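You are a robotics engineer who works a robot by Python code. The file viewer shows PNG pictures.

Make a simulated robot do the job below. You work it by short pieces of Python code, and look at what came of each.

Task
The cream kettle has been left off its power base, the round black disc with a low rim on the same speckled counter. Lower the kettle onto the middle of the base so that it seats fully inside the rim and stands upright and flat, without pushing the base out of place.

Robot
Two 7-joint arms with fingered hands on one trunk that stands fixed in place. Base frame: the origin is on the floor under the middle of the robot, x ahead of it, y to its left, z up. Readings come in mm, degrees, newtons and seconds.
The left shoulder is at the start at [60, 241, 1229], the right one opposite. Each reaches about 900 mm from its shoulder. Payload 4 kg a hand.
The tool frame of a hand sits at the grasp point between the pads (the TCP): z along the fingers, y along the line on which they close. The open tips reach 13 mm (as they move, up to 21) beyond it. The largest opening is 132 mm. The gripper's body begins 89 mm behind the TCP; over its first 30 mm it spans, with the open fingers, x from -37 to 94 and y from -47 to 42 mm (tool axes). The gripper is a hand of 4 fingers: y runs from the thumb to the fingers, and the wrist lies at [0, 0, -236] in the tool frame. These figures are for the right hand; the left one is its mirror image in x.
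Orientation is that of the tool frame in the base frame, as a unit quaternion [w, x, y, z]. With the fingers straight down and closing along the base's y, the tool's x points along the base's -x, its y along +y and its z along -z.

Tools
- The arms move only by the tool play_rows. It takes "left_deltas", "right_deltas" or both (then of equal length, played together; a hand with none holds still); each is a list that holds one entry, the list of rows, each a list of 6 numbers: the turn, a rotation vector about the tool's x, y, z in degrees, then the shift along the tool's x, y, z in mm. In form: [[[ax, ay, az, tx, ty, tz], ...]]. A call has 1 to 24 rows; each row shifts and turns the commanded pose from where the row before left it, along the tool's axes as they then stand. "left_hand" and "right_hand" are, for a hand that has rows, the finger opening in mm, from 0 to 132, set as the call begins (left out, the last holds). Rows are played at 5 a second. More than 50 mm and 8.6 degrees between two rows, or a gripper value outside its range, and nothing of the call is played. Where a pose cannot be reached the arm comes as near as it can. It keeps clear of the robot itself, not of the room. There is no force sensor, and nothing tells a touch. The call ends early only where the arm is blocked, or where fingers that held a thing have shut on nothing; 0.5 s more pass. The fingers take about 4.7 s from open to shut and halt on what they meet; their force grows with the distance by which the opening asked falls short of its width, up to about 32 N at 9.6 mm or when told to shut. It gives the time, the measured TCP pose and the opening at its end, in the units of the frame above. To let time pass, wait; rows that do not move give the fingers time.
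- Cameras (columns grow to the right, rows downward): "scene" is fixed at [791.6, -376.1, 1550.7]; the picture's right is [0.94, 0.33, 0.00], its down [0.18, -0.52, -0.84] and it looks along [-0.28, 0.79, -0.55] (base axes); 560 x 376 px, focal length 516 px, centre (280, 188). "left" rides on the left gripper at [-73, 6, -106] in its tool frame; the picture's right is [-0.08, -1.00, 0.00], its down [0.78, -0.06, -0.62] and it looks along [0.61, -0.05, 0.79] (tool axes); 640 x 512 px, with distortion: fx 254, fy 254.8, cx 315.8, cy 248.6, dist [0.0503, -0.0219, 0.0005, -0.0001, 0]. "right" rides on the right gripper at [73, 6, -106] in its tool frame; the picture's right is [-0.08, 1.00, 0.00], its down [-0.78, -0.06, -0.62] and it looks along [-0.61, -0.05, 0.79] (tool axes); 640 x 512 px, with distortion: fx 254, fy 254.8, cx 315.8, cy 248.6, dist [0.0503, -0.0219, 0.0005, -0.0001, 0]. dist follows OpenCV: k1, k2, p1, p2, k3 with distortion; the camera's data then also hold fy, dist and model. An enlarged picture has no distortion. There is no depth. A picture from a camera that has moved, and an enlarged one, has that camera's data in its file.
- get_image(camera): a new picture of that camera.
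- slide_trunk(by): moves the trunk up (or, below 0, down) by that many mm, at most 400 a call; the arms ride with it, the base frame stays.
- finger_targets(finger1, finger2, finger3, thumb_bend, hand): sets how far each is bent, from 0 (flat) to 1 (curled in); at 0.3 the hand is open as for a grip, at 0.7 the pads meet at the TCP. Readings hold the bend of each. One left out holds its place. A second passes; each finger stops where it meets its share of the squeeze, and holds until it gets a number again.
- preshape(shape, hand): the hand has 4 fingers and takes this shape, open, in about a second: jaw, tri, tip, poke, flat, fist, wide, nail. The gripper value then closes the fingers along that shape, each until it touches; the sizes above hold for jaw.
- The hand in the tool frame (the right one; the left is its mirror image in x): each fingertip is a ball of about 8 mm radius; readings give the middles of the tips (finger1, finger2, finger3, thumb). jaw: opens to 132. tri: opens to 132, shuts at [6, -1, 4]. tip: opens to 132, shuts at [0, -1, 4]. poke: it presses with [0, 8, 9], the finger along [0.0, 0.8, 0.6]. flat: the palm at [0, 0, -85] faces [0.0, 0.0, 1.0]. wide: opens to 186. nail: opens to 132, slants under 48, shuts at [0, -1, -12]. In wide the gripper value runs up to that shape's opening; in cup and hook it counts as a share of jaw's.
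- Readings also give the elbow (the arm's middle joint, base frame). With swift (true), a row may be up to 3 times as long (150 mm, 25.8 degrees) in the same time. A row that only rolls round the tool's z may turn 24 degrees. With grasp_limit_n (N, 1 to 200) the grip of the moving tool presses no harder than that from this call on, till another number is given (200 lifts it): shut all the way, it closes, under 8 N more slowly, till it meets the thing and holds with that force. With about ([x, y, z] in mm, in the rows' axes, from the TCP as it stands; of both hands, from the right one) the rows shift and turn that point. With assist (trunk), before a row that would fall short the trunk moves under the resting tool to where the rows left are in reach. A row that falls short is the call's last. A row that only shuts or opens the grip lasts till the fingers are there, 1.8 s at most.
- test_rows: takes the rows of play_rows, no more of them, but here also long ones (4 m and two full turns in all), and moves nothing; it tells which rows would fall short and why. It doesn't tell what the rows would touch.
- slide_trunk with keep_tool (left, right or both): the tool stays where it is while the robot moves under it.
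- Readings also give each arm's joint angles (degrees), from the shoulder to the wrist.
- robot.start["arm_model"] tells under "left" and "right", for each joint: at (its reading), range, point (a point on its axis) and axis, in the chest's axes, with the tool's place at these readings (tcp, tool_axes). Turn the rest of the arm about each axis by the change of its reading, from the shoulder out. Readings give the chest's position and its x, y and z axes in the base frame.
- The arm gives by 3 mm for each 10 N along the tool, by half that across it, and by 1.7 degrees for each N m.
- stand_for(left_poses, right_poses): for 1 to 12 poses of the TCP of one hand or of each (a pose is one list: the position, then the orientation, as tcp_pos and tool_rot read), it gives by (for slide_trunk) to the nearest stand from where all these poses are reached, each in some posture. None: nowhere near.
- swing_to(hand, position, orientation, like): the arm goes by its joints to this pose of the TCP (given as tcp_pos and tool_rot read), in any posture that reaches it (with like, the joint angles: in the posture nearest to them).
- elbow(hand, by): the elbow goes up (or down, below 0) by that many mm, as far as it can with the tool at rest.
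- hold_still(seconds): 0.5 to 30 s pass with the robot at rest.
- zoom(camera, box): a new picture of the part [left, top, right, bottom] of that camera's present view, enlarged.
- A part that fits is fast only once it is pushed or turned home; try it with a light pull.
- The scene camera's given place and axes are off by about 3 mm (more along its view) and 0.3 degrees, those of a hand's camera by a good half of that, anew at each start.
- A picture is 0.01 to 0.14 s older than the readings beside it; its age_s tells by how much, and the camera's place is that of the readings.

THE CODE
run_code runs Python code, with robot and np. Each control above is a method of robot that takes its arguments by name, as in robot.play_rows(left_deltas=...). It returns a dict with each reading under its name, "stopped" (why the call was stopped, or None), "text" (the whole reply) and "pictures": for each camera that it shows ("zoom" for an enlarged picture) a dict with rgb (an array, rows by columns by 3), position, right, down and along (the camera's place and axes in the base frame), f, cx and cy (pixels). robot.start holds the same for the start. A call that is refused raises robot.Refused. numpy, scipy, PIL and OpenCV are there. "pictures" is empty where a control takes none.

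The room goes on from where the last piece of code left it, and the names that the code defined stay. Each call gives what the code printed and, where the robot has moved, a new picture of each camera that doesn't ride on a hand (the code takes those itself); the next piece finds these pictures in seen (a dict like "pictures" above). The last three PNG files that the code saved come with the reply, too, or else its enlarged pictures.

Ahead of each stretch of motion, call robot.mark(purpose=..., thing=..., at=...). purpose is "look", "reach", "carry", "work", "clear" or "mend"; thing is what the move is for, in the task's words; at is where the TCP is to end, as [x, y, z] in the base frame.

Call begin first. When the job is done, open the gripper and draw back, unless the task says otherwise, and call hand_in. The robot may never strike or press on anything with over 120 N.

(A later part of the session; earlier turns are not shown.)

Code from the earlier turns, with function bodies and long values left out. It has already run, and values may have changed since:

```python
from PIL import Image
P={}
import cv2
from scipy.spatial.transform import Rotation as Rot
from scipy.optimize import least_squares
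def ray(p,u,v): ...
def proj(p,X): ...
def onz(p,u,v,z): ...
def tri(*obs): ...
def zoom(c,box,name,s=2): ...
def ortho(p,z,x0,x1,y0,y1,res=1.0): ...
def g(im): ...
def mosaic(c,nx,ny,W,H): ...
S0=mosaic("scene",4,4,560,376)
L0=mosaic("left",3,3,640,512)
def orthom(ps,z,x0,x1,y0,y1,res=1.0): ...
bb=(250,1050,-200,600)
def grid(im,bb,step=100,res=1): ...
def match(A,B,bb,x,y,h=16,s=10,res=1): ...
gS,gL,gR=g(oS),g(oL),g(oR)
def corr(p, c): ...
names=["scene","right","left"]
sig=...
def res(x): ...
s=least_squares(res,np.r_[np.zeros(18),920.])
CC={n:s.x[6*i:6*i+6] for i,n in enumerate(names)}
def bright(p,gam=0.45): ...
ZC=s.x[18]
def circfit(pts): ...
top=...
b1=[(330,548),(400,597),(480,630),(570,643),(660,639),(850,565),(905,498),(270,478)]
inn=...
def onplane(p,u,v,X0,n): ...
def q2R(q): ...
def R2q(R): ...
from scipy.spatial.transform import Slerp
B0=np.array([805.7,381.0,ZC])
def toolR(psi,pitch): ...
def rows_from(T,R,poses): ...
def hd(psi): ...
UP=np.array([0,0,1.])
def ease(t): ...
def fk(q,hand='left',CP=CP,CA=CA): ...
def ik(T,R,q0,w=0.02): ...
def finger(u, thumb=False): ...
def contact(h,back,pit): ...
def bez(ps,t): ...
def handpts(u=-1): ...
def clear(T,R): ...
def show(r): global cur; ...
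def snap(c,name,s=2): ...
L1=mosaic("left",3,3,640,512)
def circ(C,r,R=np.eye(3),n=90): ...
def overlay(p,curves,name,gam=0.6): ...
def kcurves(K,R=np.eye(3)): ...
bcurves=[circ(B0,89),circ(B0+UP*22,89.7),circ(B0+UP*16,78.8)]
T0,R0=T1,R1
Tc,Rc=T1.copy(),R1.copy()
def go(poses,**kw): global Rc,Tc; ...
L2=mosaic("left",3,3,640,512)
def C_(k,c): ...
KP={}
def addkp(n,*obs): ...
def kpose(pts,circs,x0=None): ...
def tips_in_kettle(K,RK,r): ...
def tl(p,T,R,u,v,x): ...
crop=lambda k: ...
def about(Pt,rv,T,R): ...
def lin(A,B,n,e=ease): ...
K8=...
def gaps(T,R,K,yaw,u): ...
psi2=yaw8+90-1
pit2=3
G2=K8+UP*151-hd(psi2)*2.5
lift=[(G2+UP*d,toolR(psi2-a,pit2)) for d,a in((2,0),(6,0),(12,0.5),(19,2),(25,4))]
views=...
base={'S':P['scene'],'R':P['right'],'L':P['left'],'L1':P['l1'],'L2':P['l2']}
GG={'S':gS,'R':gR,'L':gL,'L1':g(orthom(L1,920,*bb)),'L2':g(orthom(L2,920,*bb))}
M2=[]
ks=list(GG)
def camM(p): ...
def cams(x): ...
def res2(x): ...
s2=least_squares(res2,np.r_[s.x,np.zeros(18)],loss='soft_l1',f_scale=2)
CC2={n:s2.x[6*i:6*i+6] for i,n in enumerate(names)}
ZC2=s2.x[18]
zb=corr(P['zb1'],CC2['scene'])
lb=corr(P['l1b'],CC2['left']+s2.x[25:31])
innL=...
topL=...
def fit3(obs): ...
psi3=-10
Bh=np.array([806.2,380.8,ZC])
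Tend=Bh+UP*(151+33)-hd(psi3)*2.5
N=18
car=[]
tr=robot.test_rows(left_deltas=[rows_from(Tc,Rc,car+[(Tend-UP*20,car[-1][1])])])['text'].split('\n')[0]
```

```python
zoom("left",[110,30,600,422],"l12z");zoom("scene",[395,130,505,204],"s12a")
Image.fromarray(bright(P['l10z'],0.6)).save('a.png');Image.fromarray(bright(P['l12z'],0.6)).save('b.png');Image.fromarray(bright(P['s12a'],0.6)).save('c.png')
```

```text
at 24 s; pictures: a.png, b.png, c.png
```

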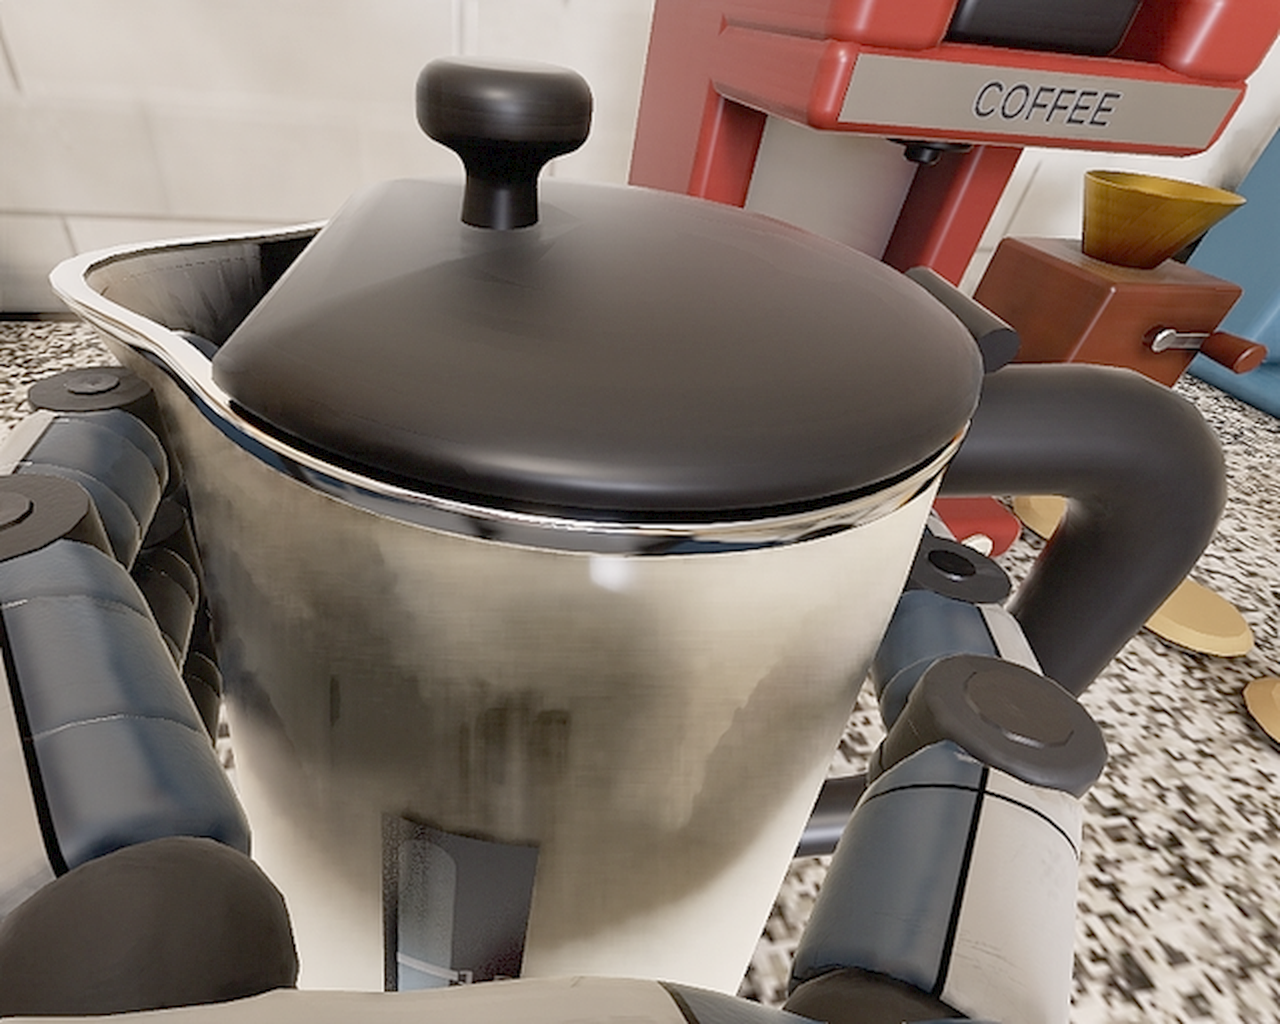

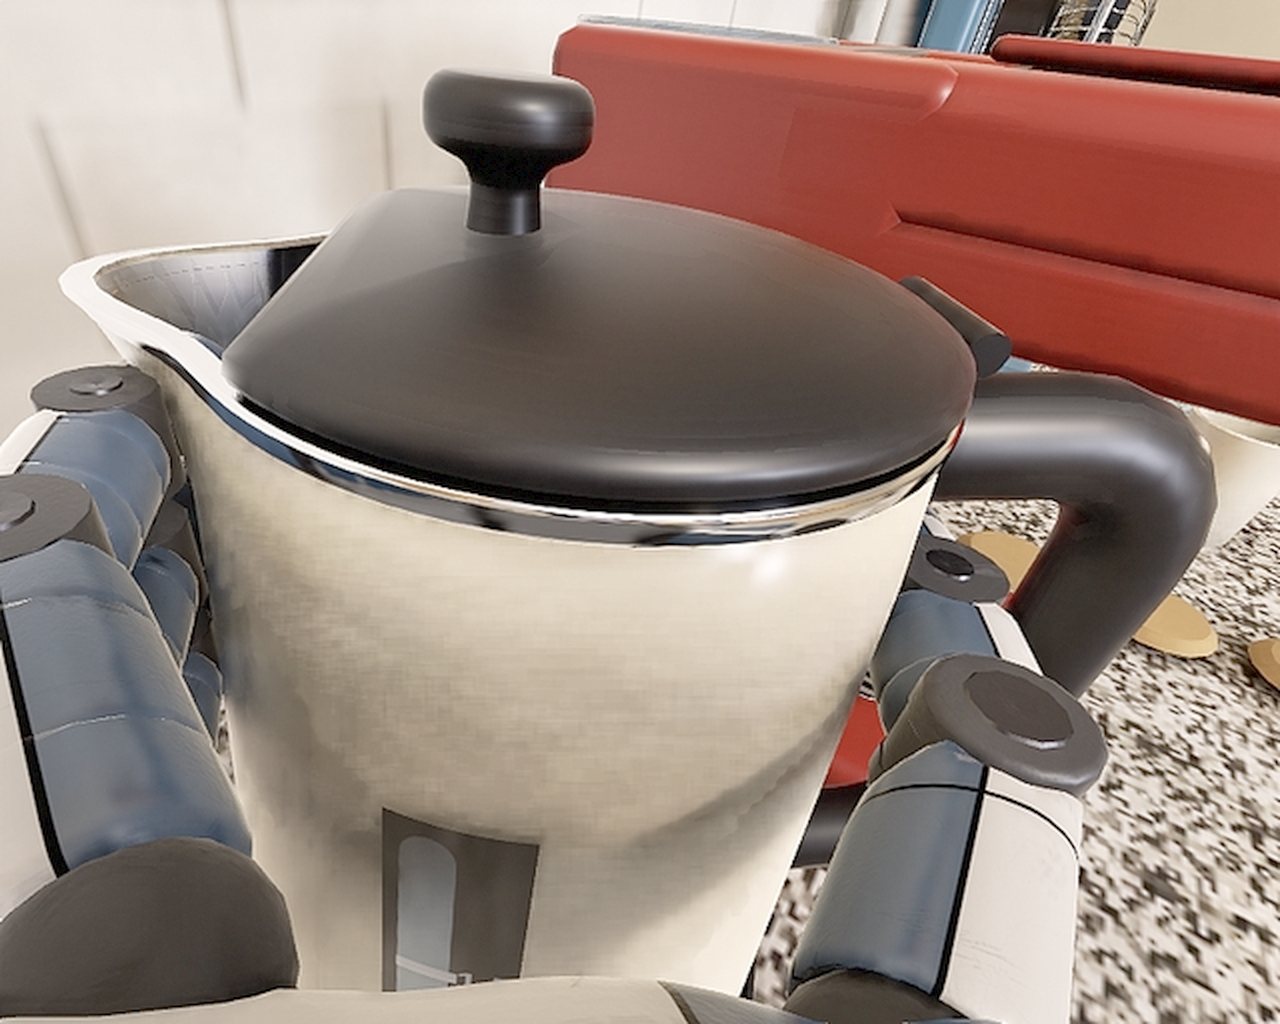

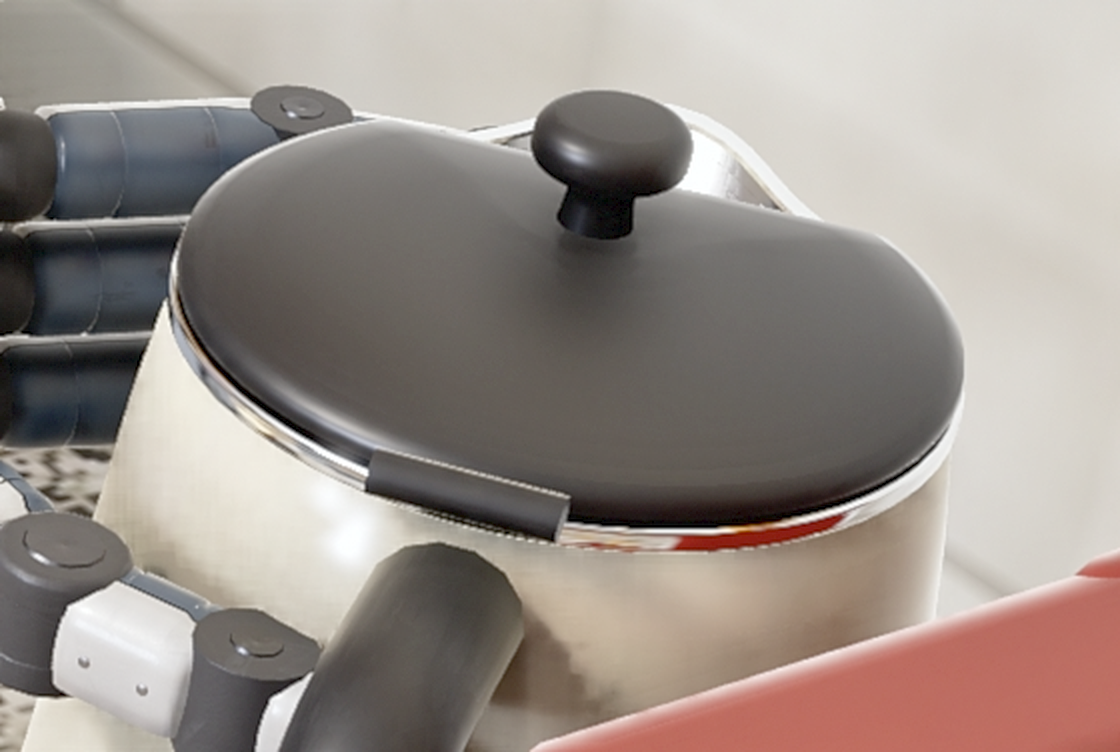

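```python
a_,b_=C_('l10z','left'),C_('l12z','left')
RK8u=Rot.from_rotvec([0,0,1.1],degrees=True).as_matrix()
feat={'knob':((504,104),(509,114),KP['knob']),'stem':((500,228),(504,235),KP['knob']*[1,1,0]-hd(35)*5+UP*204),
 'hA':((999,350),(992,355),KP['hA']),'hB':((917,268),(912,276),KP['hB']+UP*3),'sp':((50,277),(59,281),hd(125)*81+UP*194),
 'gTL':((383,812),(383,807),KP['gTL']),'gTR':((539,848),(539,844),KP['gTR']),'m15':((448,972),(448,975),hd(216)*69+UP*100),
 'rim':((640,555),(640,546),hd(222)*59.3+UP*190),'lowh':((830,779),(828,788),hd(-55)*95+hd(35)*8+UP*47)}
pts=[]
for n,(ua,ub,X) in feat.items():
    o,d=ray(a_,*ua);W=K8+RK8u@X;W2=o+d*((W-o)@d);KP['f'+n]=RK8u.T@(W2-K8);pts.append((b_,'f'+n,*ub));print(n,np.linalg.norm(W-W2).round(1),end='; ')
print()
x0=np.r_[806,381,950,0,0,-44.]
Ka,RKa=kpose(pts,[],x0)
sa,sb=C_('s12a','scene'),C_('s12b','scene')
band=[(240,335),(262,385),(310,438),(360,472),(388,487),(520,540),(580,551),(650,556),(730,552),(800,533),(850,506)]
footp=[(490,579),(560,595),(640,601),(720,598),(790,580),(845,548)]
rim2=[(168,310),(190,370),(245,425),(305,463),(355,487),(570,544),(650,551),(740,550),(820,539),(890,508),(940,465)]
spts=[(sa,'knob',612,143),(sa,'hA',370,471),(sa,'hB',563,519),(sb,'lev1',243,293),(sb,'lev2',248,318)]
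Kb,RKb=kpose(spts,[(sb,14,76.8,band),(sa,191,59.1,rim2)],x0)
Kc,RKc=kpose(spts+pts,[(sb,14,76.8,band),(sa,191,59.1,rim2)],x0)
for h in (30,32,34): print(h,circfit([onz(sb,u,v,ZC+h+14) for u,v in band]))
overlay(sb,kcurves(Ka,RKa)+bcurves[1:2],'o1',0.45)
```

```text
knob 3.4; stem 3.2; hA 2.4; hB 2.6; sp 5.0; gTL 1.9; gTR 4.6; m15 14.4; rim 2.1; lowh 6.2; 
K [807.7 383.2 947.7] rot [  0.6   0.8 -43.6] tilt 0.96 toward -61.0 rms 0.12 lowest over counter 29.8
K [806.6 378.1 947.4] rot [  0.6   1.1 -44. ] tilt 1.21 toward -52.0 rms 0.45 lowest over counter 29.3
K [807.  381.1 945. ] rot [  0.2   1.  -44.1] tilt 1.0 toward -33.0 rms 0.96 lowest over counter 27.2
30 (array([807.7, 380.6,  78.9]), np.float64(0.64))
32 (array([807.6, 378. ,  78.6]), np.float64(0.63))
34 (array([807.6, 375.4,  78.4]), np.float64(0.63))
at 24 s; pictures: o1.png
```

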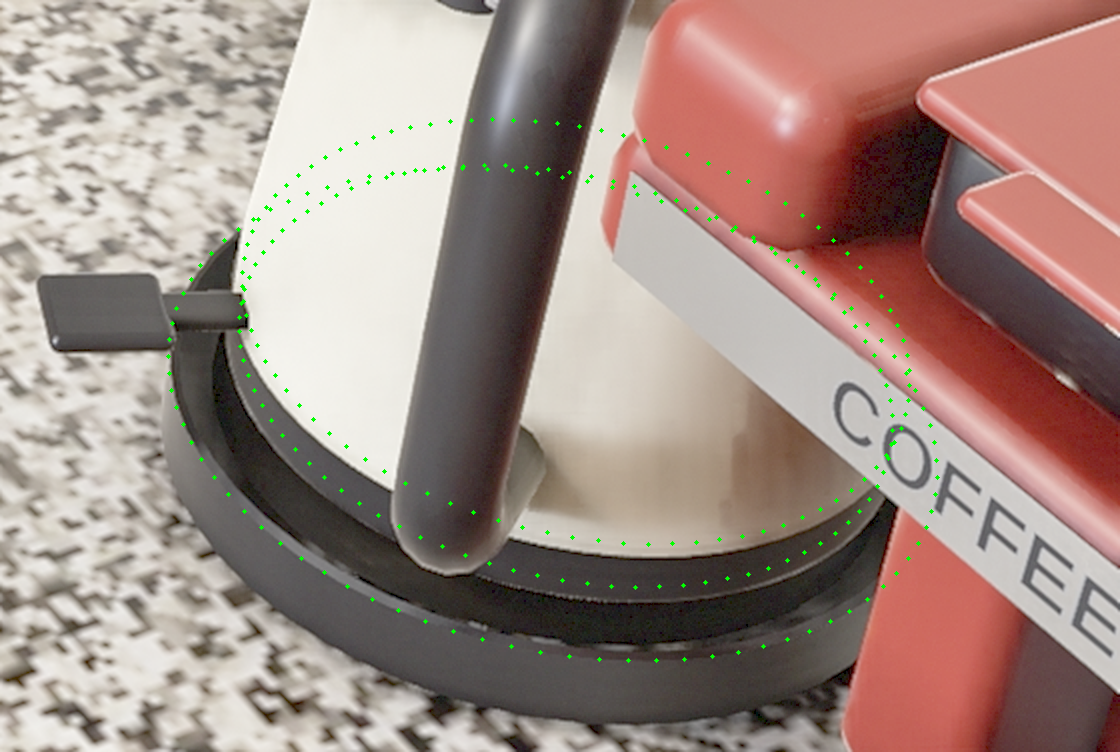

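```python
L12=mosaic("left",4,4,640,512)
bb2=(500,1100,-200,800)
ref={'S':g(orthom([corr(p,CC['scene']) for p in S0],ZC,*bb2)),'R':g(orthom([corr(p,CC['right']) for p in mosaic("right",3,3,640,512)],ZC,*bb2)),'L1':g(orthom([corr(p,CC['left']) for p in L1],ZC,*bb2))}
def ortho_front(ps,z,bb):
    out=None
    xs=np.arange(bb[0],bb[1]);ys=np.arange(bb[3],bb[2],-1);XX,YY=np.meshgrid(xs,ys)
    for p in ps:
        o=ortho(p,z,*bb);q=dict(p);q['rgb']=np.full(p['rgb'].shape,255,np.uint8)
        m=(ortho(q,z,*bb)[...,0]==255)&((np.stack([XX,YY,XX*0+z],-1)-p['position'])@p['along']>0)
        if out is None: out=np.zeros_like(o)
        out[m]=o[m]
    return out
o12=ortho_front([corr(p,CC['left']) for p in L12],ZC,bb2);g12=g(o12)
Image.fromarray(grid(o12,bb2)).save('a.png')
for k in ref:
    print(k)
    for x in range(535,1070,30):
        for y in range(-165,770,30):
            m=match(ref[k],g12,bb2,x,y,s=14)
            if m and m[0]>0.88: print('  ',x,y,np.round(m,2),end='')
    print()
snap("right","r12");
```

```text
S
   715 135 [0.97 1.28 4.38]   745 135 [0.96 1.   4.16]   745 165 [0.9  1.05 4.04]   805 585 [0.92 1.18 0.94]   1015 255 [0.9  6.04 0.11]
R
   715 105 [0.98 2.25 3.85]   715 135 [0.98 2.29 3.64]   745 45 [0.88 1.94 4.2 ]   745 75 [1.   1.98 3.87]   745 105 [0.99 1.98 3.74]   745 135 [0.98 2.11 3.52]   775 45 [0.98 1.73 4.08]   775 75 [0.99 1.87 3.85]   775 105 [0.98 1.87 3.65]   805 -15 [0.92 1.56 4.2 ]   805 15 [0.98 1.58 4.12]   805 45 [0.98 1.61 3.98]   805 75 [0.98 1.68 3.8 ]   805 585 [0.95 2.64 0.08]   835 -45 [0.96 1.36 4.38]   835 -15 [0.98 1.35 4.28]   835 15 [0.99 1.39 4.15]   835 45 [0.98 1.44 3.89]   865 -75 [ 0.89 -2.29 -4.86]   865 -15 [0.99 1.17 4.1 ]   865 15 [0.99 1.2  4.03]   865 675 [ 0.96  1.17 -3.1 ]   925 -165 [0.98 0.66 4.84]   925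 -135 [0.97 0.75 4.68]   925 -105 [0.96 0.77 4.44]   925 705 [ 0.94 12.86  2.  ]   955 -165 [0.96 0.51 4.69]   955 -135 [0.96 0.66 4.45]   985 735 [ 0.98 -0.12 -7.93]   1015 495 [  0.88 -11.7   13.01]   1015 765 [  0.98  -4.95 -12.04]
L1
   805 585 [0.97 3.82 0.95]   805 615 [0.89 3.86 0.68]   895 -135 [0.9  3.53 1.26]   925 -165 [0.98 3.47 1.05]   925 -135 [0.97 3.46 1.21]   925 -105 [0.97 3.44 1.33]   955 -165 [0.98 3.64 0.92]   955 -135 [0.98 3.58 0.98]
at 24 s; pictures: a.png, r12.png
```

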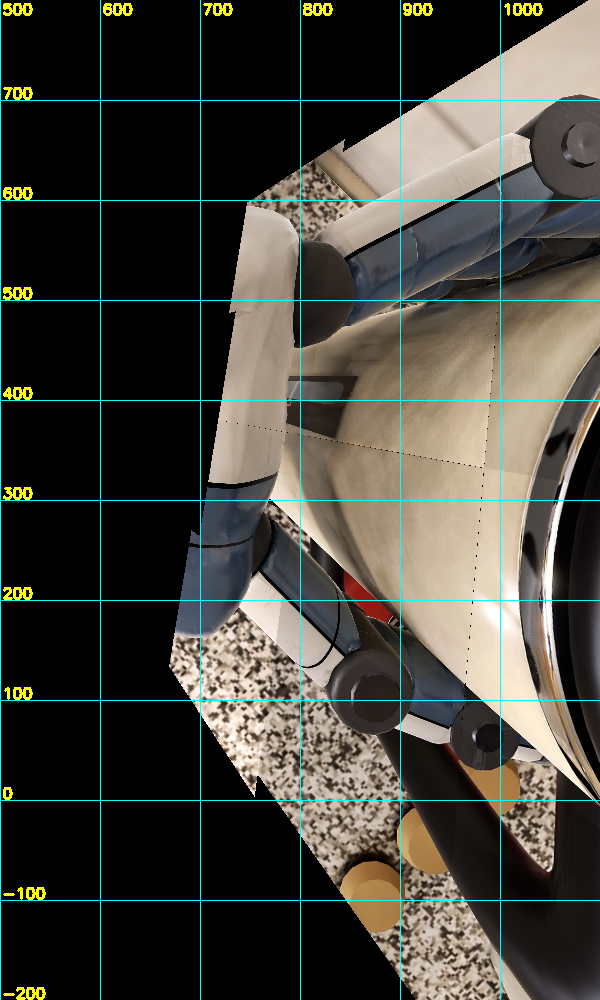

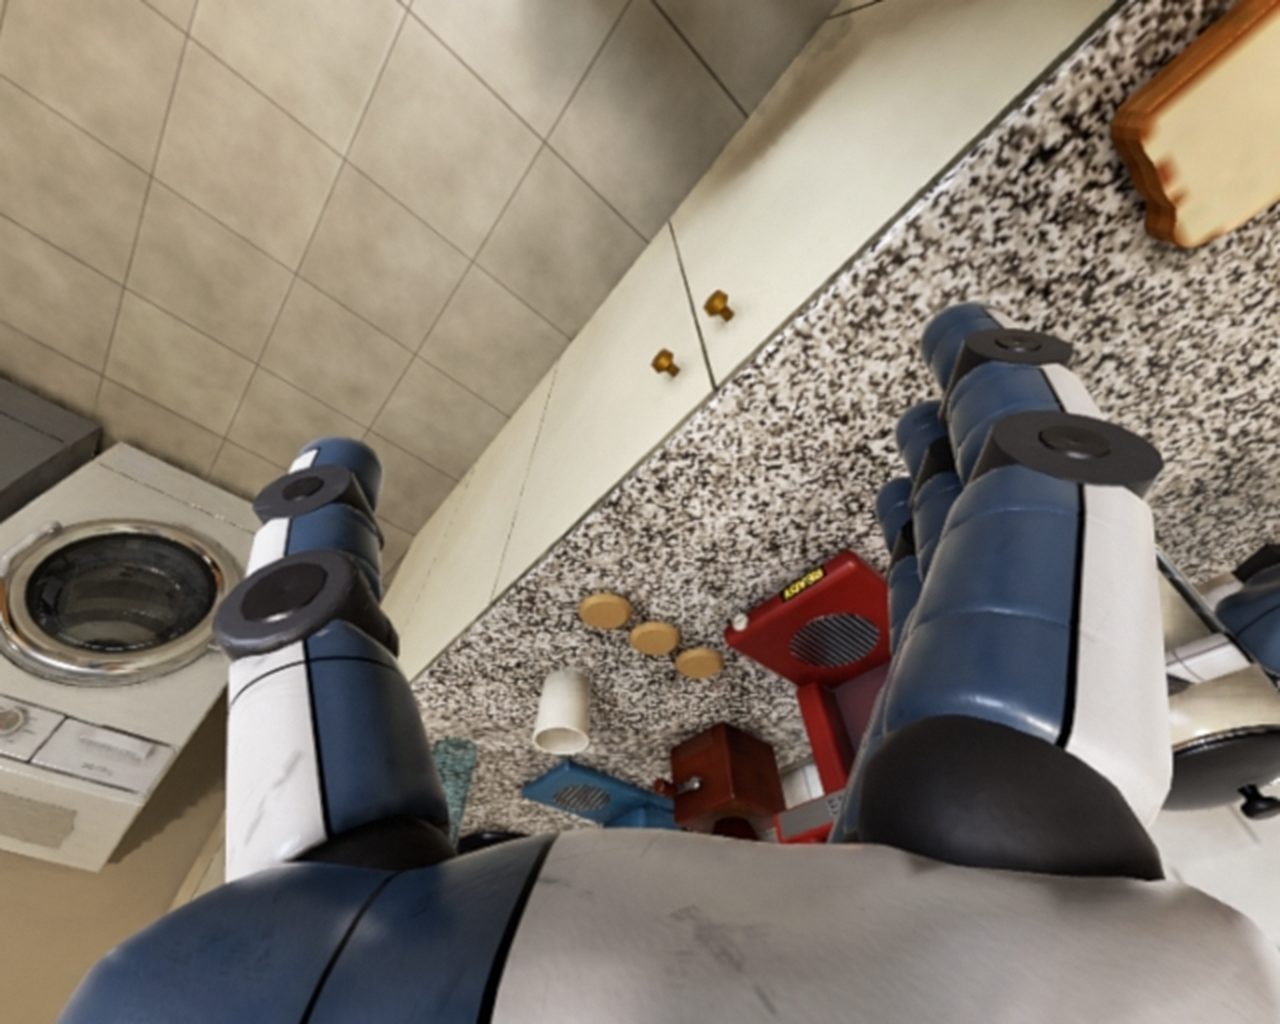

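```python
Kf=np.array([806.6,379.6,946.5])
rv=np.radians([-0.45,-0.9,0])
Tl2,Rl2=about(Kf,rv,Tc,Rc);Tl2=Tl2+[-0.9,1.3,0]
sl=Slerp([0,1],Rot.from_matrix([Rc,Rl2]))
low=[(Tc+(Tl2-Tc)*a-UP*d,sl(a).as_matrix()) for a,d in((.3,1.5),(.7,4.5),(1,8),(1,11),(1,13.5),(1,15.2),(1,16.3))]
go(low)
zoom("left",[110,30,600,422],"l13z");zoom("scene",[395,130,505,204],"s13a");zoom("scene",[355,205,505,306],"s13b")
overlay(C_('s13b','scene'),kcurves(B0+UP*14)[1:]+bcurves[1:2],'o1',0.45)
Image.fromarray(bright(P['l13z'],0.6)).save('b.png');Image.fromarray(bright(P['s13a'],0.6)).save('c.png')
```

```text
{'stopped': None, 'time_s': 25.9, 'left_tcp_pos': [801.3, 384.7, 1083.8], 'left_tool_rot': [0.694, 0.058, 0.715, -0.062], 'left_grip_width': 118.6, 'left_shape': 'wide', 'left_bend': [0.36, 0.34, 0.33, 0.34], 'left_fingertips': [[-22.5, 63.4, 6.2], [-0.8, 66.9, 4.8], [23.2, 68.9, 5.5], [-0.1, -69.5, 4.1]], 'left_joint angles': [116.4, 24.2, 0.0, 76.6, -39.9, 54.0, 104.3], 'left_elbow': [360.1, 381.8, 1326.4], "left joints allow a turn about the tool's z of": [280.0, -250.0], 'chest position': [41.2, 0.2, 1227.8]}
cmd [ 800.4  383.7 1084.2] err [ 0.9  1.  -0.4] [-0.16  0.16  0.27]
at 26 s; pictures: scene, o1.png, b.png, c.png
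```

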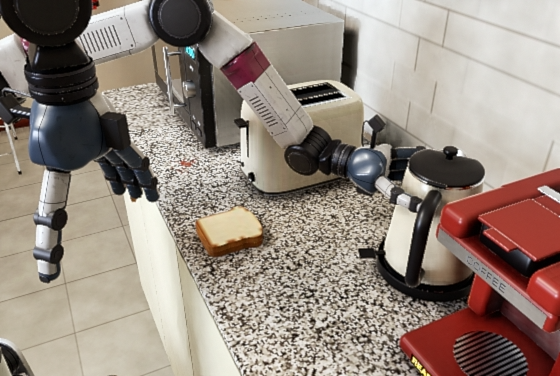

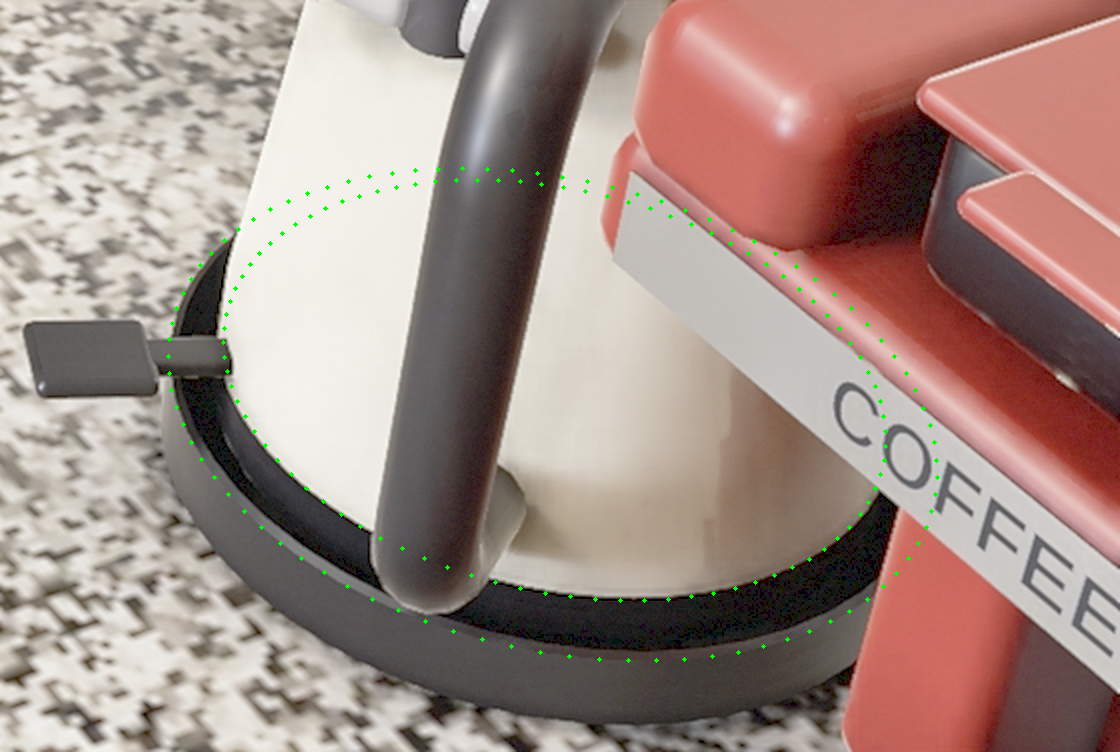

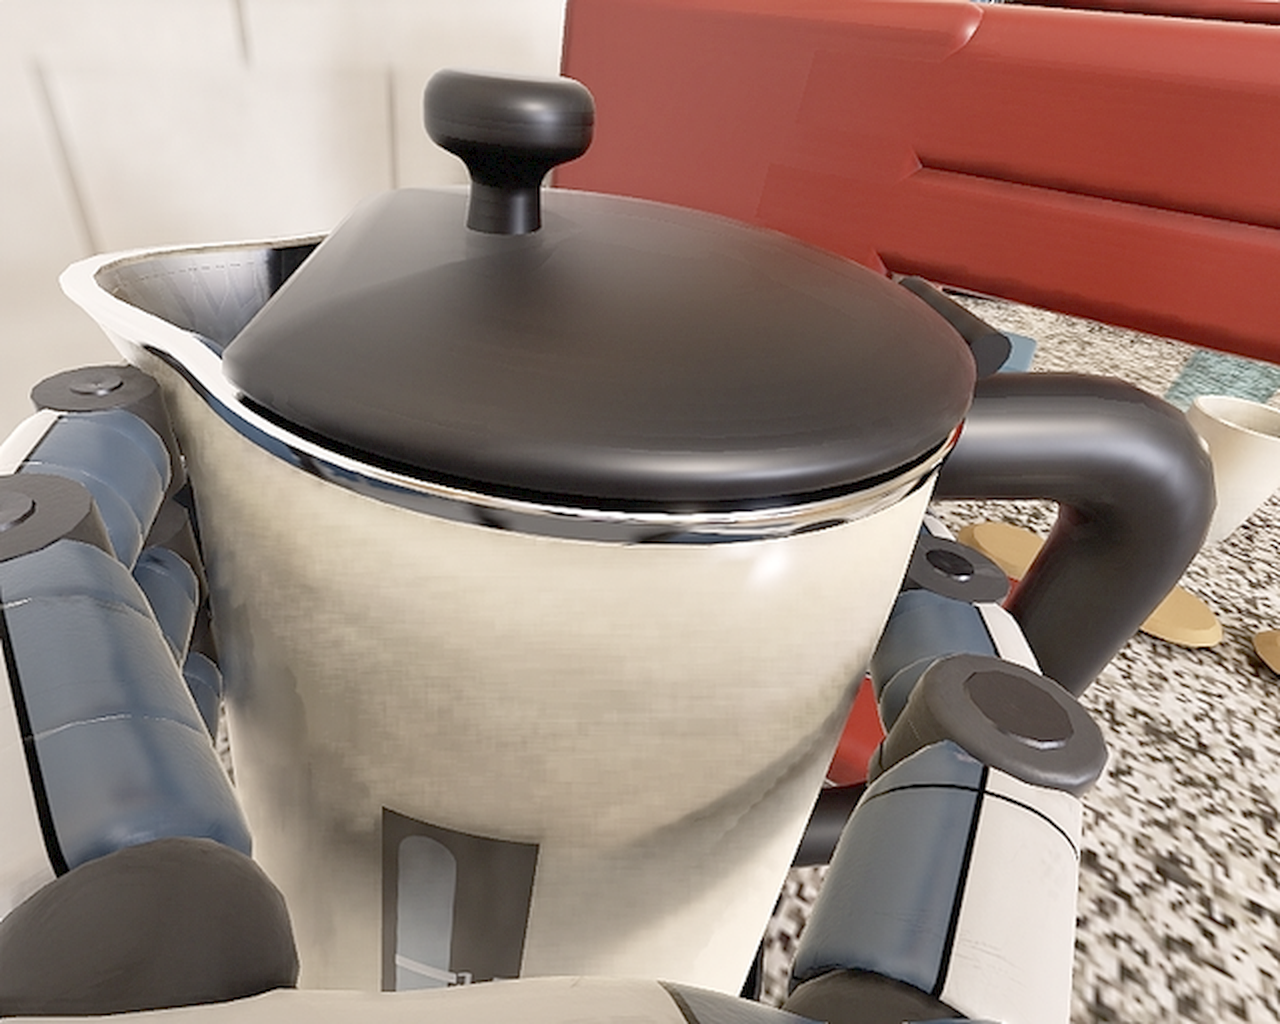

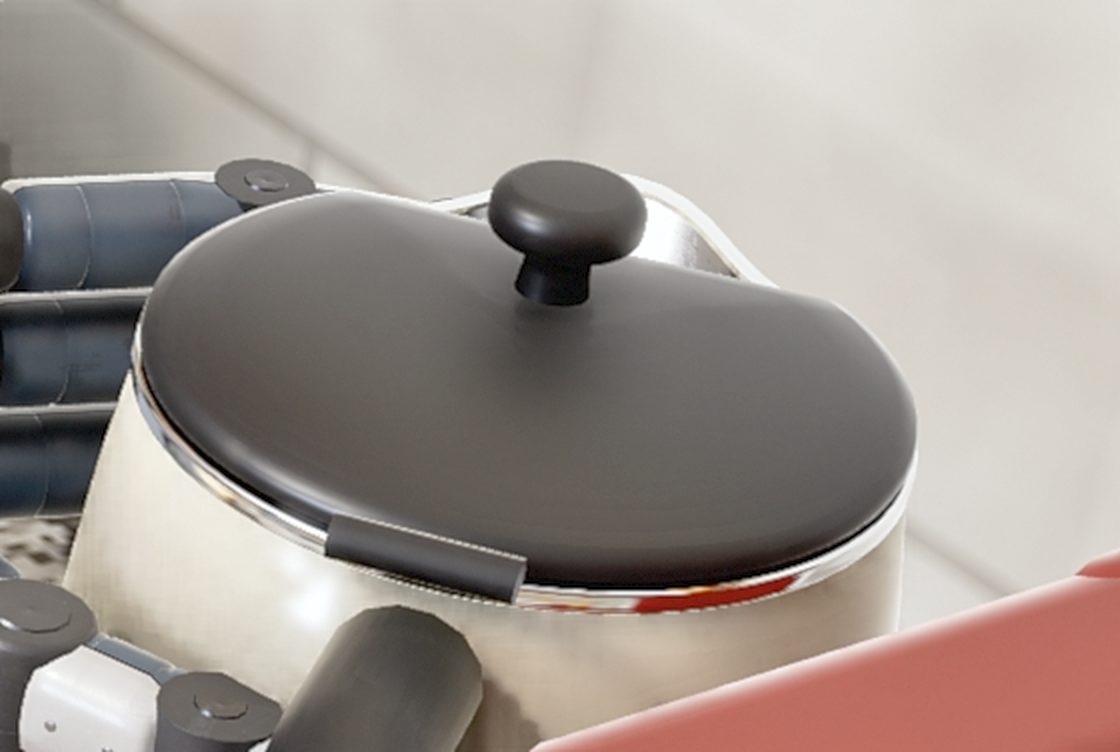

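```python
go([(Tc-UP*d,Rc) for d in (1.3,2.5)])
zoom("left",[110,30,600,422],"l14z");zoom("scene",[395,130,505,204],"s14a");zoom("scene",[355,205,505,306],"s14b")
def shift(a,b,u,v,h=40,s=25):
    A=cv2.cvtColor(bright(P[a],0.6),cv2.COLOR_RGB2GRAY).astype(np.float32);B=cv2.cvtColor(bright(P[b],0.6),cv2.COLOR_RGB2GRAY).astype(np.float32)
    r=cv2.matchTemplate(B[v-h-s:v+h+s,u-h-s:u+h+s],A[v-h:v+h,u-h:u+h],cv2.TM_CCOEFF_NORMED);j,i=np.unravel_index(r.argmax(),r.shape)
    if not(0<i<2*s and 0<j<2*s): return None
    dx=(r[j,i-1]-r[j,i+1])/(2*(r[j,i-1]-2*r[j,i]+r[j,i+1]));dy=(r[j-1,i]-r[j+1,i])/(2*(r[j-1,i]-2*r[j,i]+r[j+1,i]))
    return round(float(i-s+dx),1),round(float(j-s+dy),1),round(float(r.max()),2)
print('knob',shift('s13a','s14a',530,200),'hinge',shift('s13a','s14a',510,585),'finger',shift('s13a','s14a',240,175,25),'thumb',shift('s13a','s14a',90,660),'lever',shift('s13b','s14b',70,360),'base',shift('s12b','s14b',230,560))
print('in hand knob',shift('l13z','l14z',450,110),'gauge',shift('l13z','l14z',400,830),'spout',shift('l13z','l14z',100,280),'hinge',shift('l13z','l14z',960,420,25))
overlay(C_('s14b','scene'),kcurves(B0+UP*14)[1:]+bcurves[1:2],'o1',0.45)
```

```text
{'stopped': None, 'time_s': 26.4, 'left_tcp_pos': [801.2, 384.6, 1083.6], 'left_tool_rot': [0.695, 0.058, 0.714, -0.062], 'left_grip_width': 118.6, 'left_shape': 'wide', 'left_bend': [0.36, 0.34, 0.33, 0.34], 'left_fingertips': [[-22.5, 63.4, 6.2], [-0.8, 66.9, 4.8], [23.2, 68.9, 5.5], [-0.1, -69.5, 4.1]], 'left_joint angles': [116.2, 24.2, 0.1, 76.4, -39.9, 54.0, 104.3], 'left_elbow': [360.1, 379.8, 1327.7], "left joints allow a turn about the tool's z of": [360.0, -250.0], 'chest position': [40.8, 0.0, 1227.9]}
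cmd [ 800.4  383.7 1081.7] err [0.8 0.9 1.9] [-0.17  0.    0.27]
knob (0.1, -0.0, 1.0) hinge (0.1, -0.0, 1.0) finger (-0.2, 1.0, 0.99) thumb (-0.0, 0.9, 1.0) lever (0.0, -0.0, 1.0) base (0.0, 0.0, 1.0)
in hand knob (0.1, -1.2, 1.0) gauge (-0.1, -0.5, 0.99) spout (0.2, -1.0, 0.99) hinge (-0.1, -0.4, 0.98)
at 26 s; pictures: scene, s14a.png, s14b.png, o1.png
```

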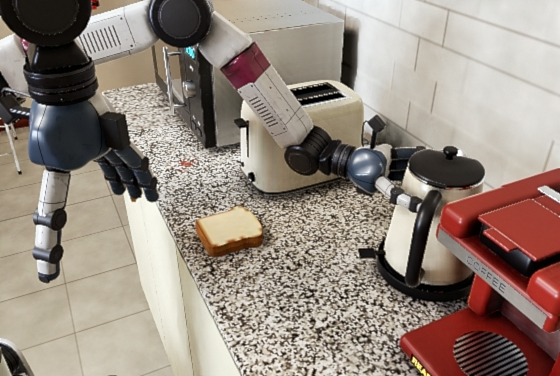

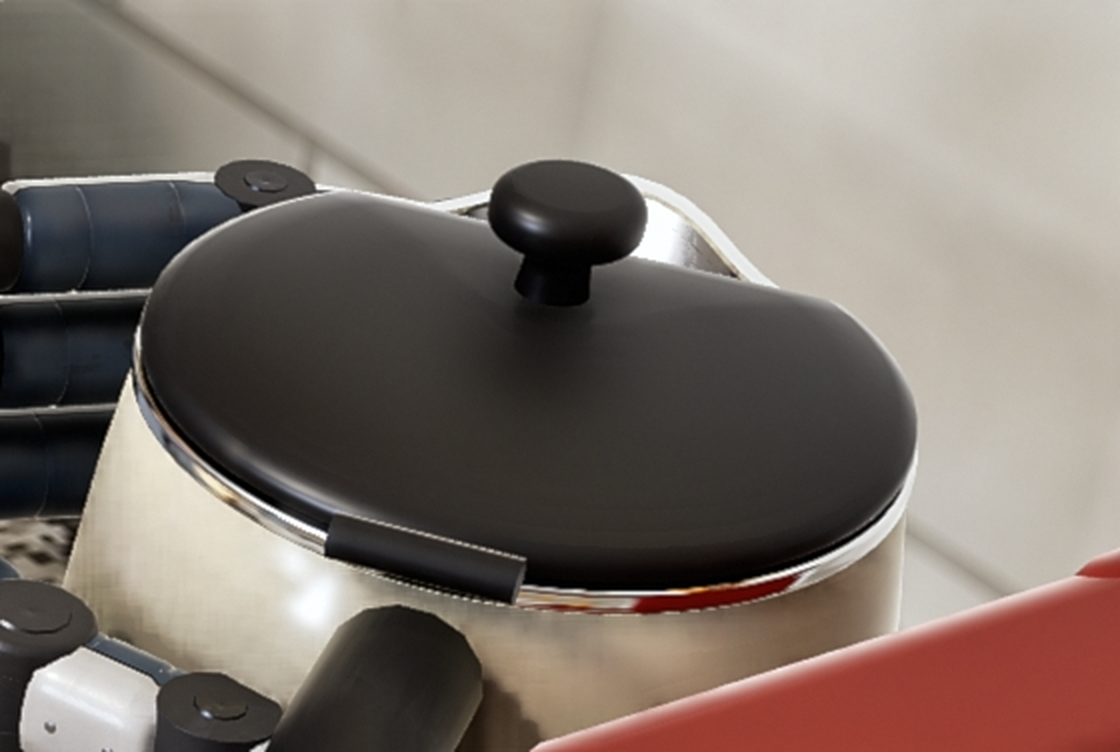

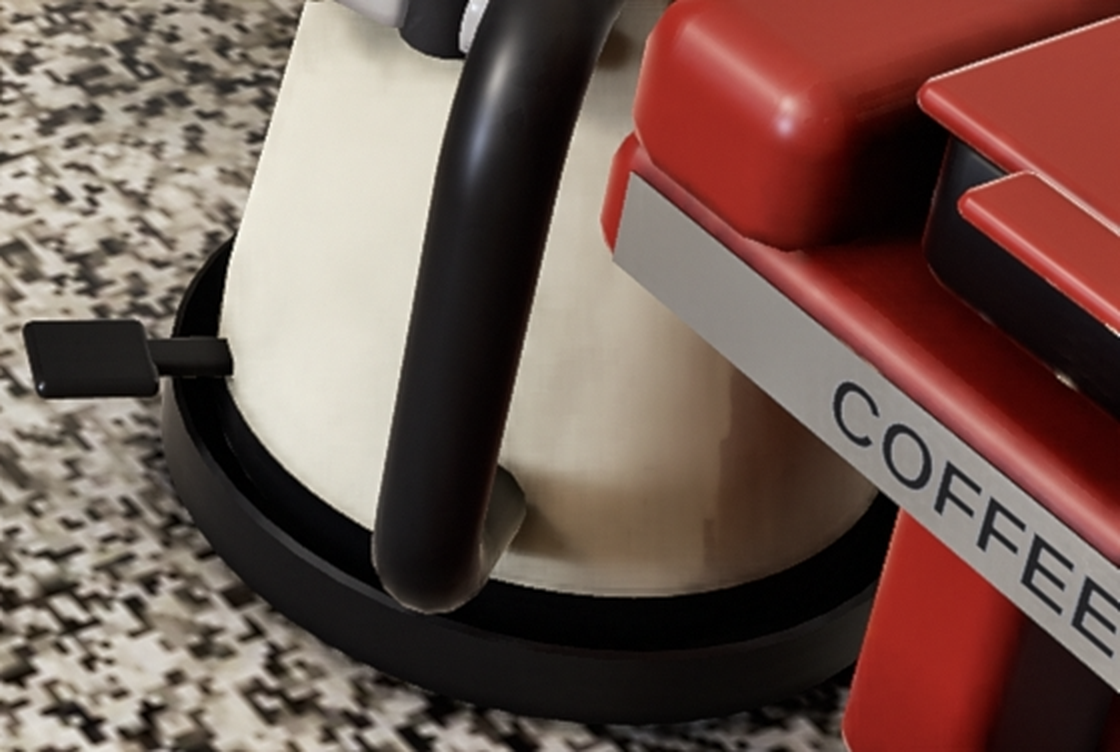

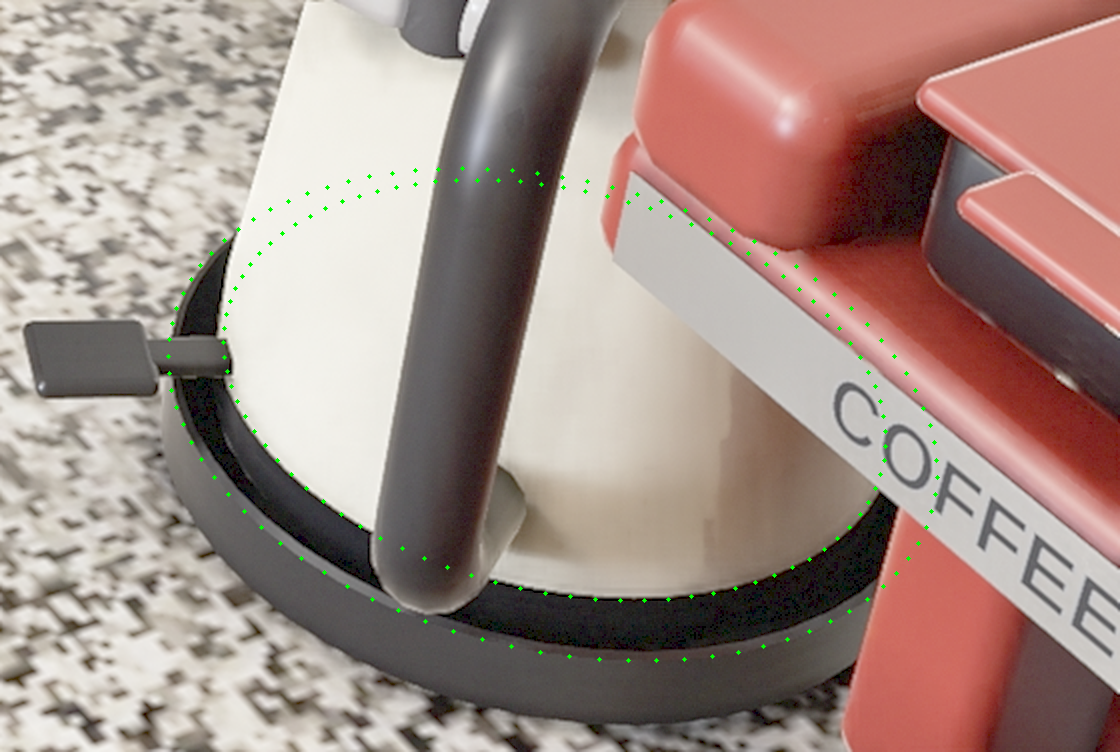

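```python
Tout=np.array([680,372,1125.])
robot.mark(purpose="clear",thing="cream kettle",at=Tout.tolist())
go([(Tc,Rc)],left_hand=162)
zoom("left",[110,30,600,422],"l15z");zoom("scene",[395,130,505,204],"s15a");zoom("scene",[355,205,505,306],"s15b")
print('knob',shift('s14a','s15a',530,200),'hinge',shift('s14a','s15a',510,585),'lever',shift('s14b','s15b',70,360),'base',shift('s12b','s15b',230,560))
Rout=toolR(10,10);sl=Slerp([0,1],Rot.from_matrix([Rc,Rout]))
ret=[(bez([Tc,Tc-Rc[:,2]*[1,1,0]*45,Tc-Rc[:,2]*85,Tout],ease(t)),sl(ease(max(0,(t-.2)/.8))).as_matrix()) for t in np.linspace(0,1,10)[1:]]
for T,R in ret: print(T.round(),gaps(T,R,B0+UP*14+[0,1.5,0],-99,-.6),'wrist-toaster',round((T-236*R[:,2]-[445,506,0])@hd(-48)),clear(T,R)[2:4])
print(robot.test_rows(left_deltas=[rows_from(Tc,Rc,ret)])['text'].split('\n')[0])
```

```text
{'stopped': None, 'time_s': 27.8, 'left_tcp_pos': [800.3, 382.8, 1081.0], 'left_tool_rot': [0.694, 0.057, 0.715, -0.061], 'left_grip_width': 163.0, 'left_shape': 'wide', 'left_bend': [0.17, 0.16, 0.17, 0.03], 'left_fingertips': [[-22.4, 88.4, -3.6], [0.3, 88.5, -5.6], [23.2, 87.4, -3.8], [-0.5, -89.5, -6.3]], 'left_joint angles': [115.8, 24.2, 0.2, 76.3, -39.8, 54.3, 104.2], 'left_elbow': [361.3, 379.9, 1326.5], "left joints allow a turn about the tool's z of": [360.0, -250.0], 'chest position': [41.2, 0.4, 1229.7]}
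cmd [ 800.4  383.7 1081.7] err [-0.1 -0.9 -0.7] [-0.15  0.16  0.43]
knob (-0.4, 0.3, 1.0) hinge (-1.4, 0.2, 0.99) lever (-0.2, 0.1, 0.99) base (-0.1, 0.1, 1.0)
[ 796.  385. 1082.] [12.5 13.5 11.5 12.2  9.3] wrist-toaster 139 [104. 353.]
[ 784.  387. 1082.] [19.2 20.2 18.2 19.3 17. ] wrist-toaster 130 [ 95. 352.]
[ 767.  389. 1083.] [30.5 30.5 28.6 28.8 28.2] wrist-toaster 120 [ 84. 346.]
[ 747.  391. 1086.] [43.8 42.5 40.8 37.6 40.1] wrist-toaster 114 [ 76. 332.]
[ 728.  390. 1091.] [58.3 57.2 56.  48.5 51. ] wrist-toaster 113 [ 72. 312.]
[ 709.  386. 1100.] [72.9 72.4 71.9 60.5 60.4] wrist-toaster 116 [ 73. 289.]
[ 694.  381. 1111.] [85.7 85.8 86.  72.2 68.7] wrist-toaster 123 [ 79. 266.]
[ 684.  375. 1121.] [94.9 95.5 96.2 81.2 75.2] wrist-toaster 130 [ 90. 249.]
[ 680.  372. 1125.] [ 98.4  99.2 100.1  84.8  77.9] wrist-toaster 134 [ 96. 242.]
every row is in reach
at 28 s; pictures: scene, l15z.png, s15a.png, s15b.png
```

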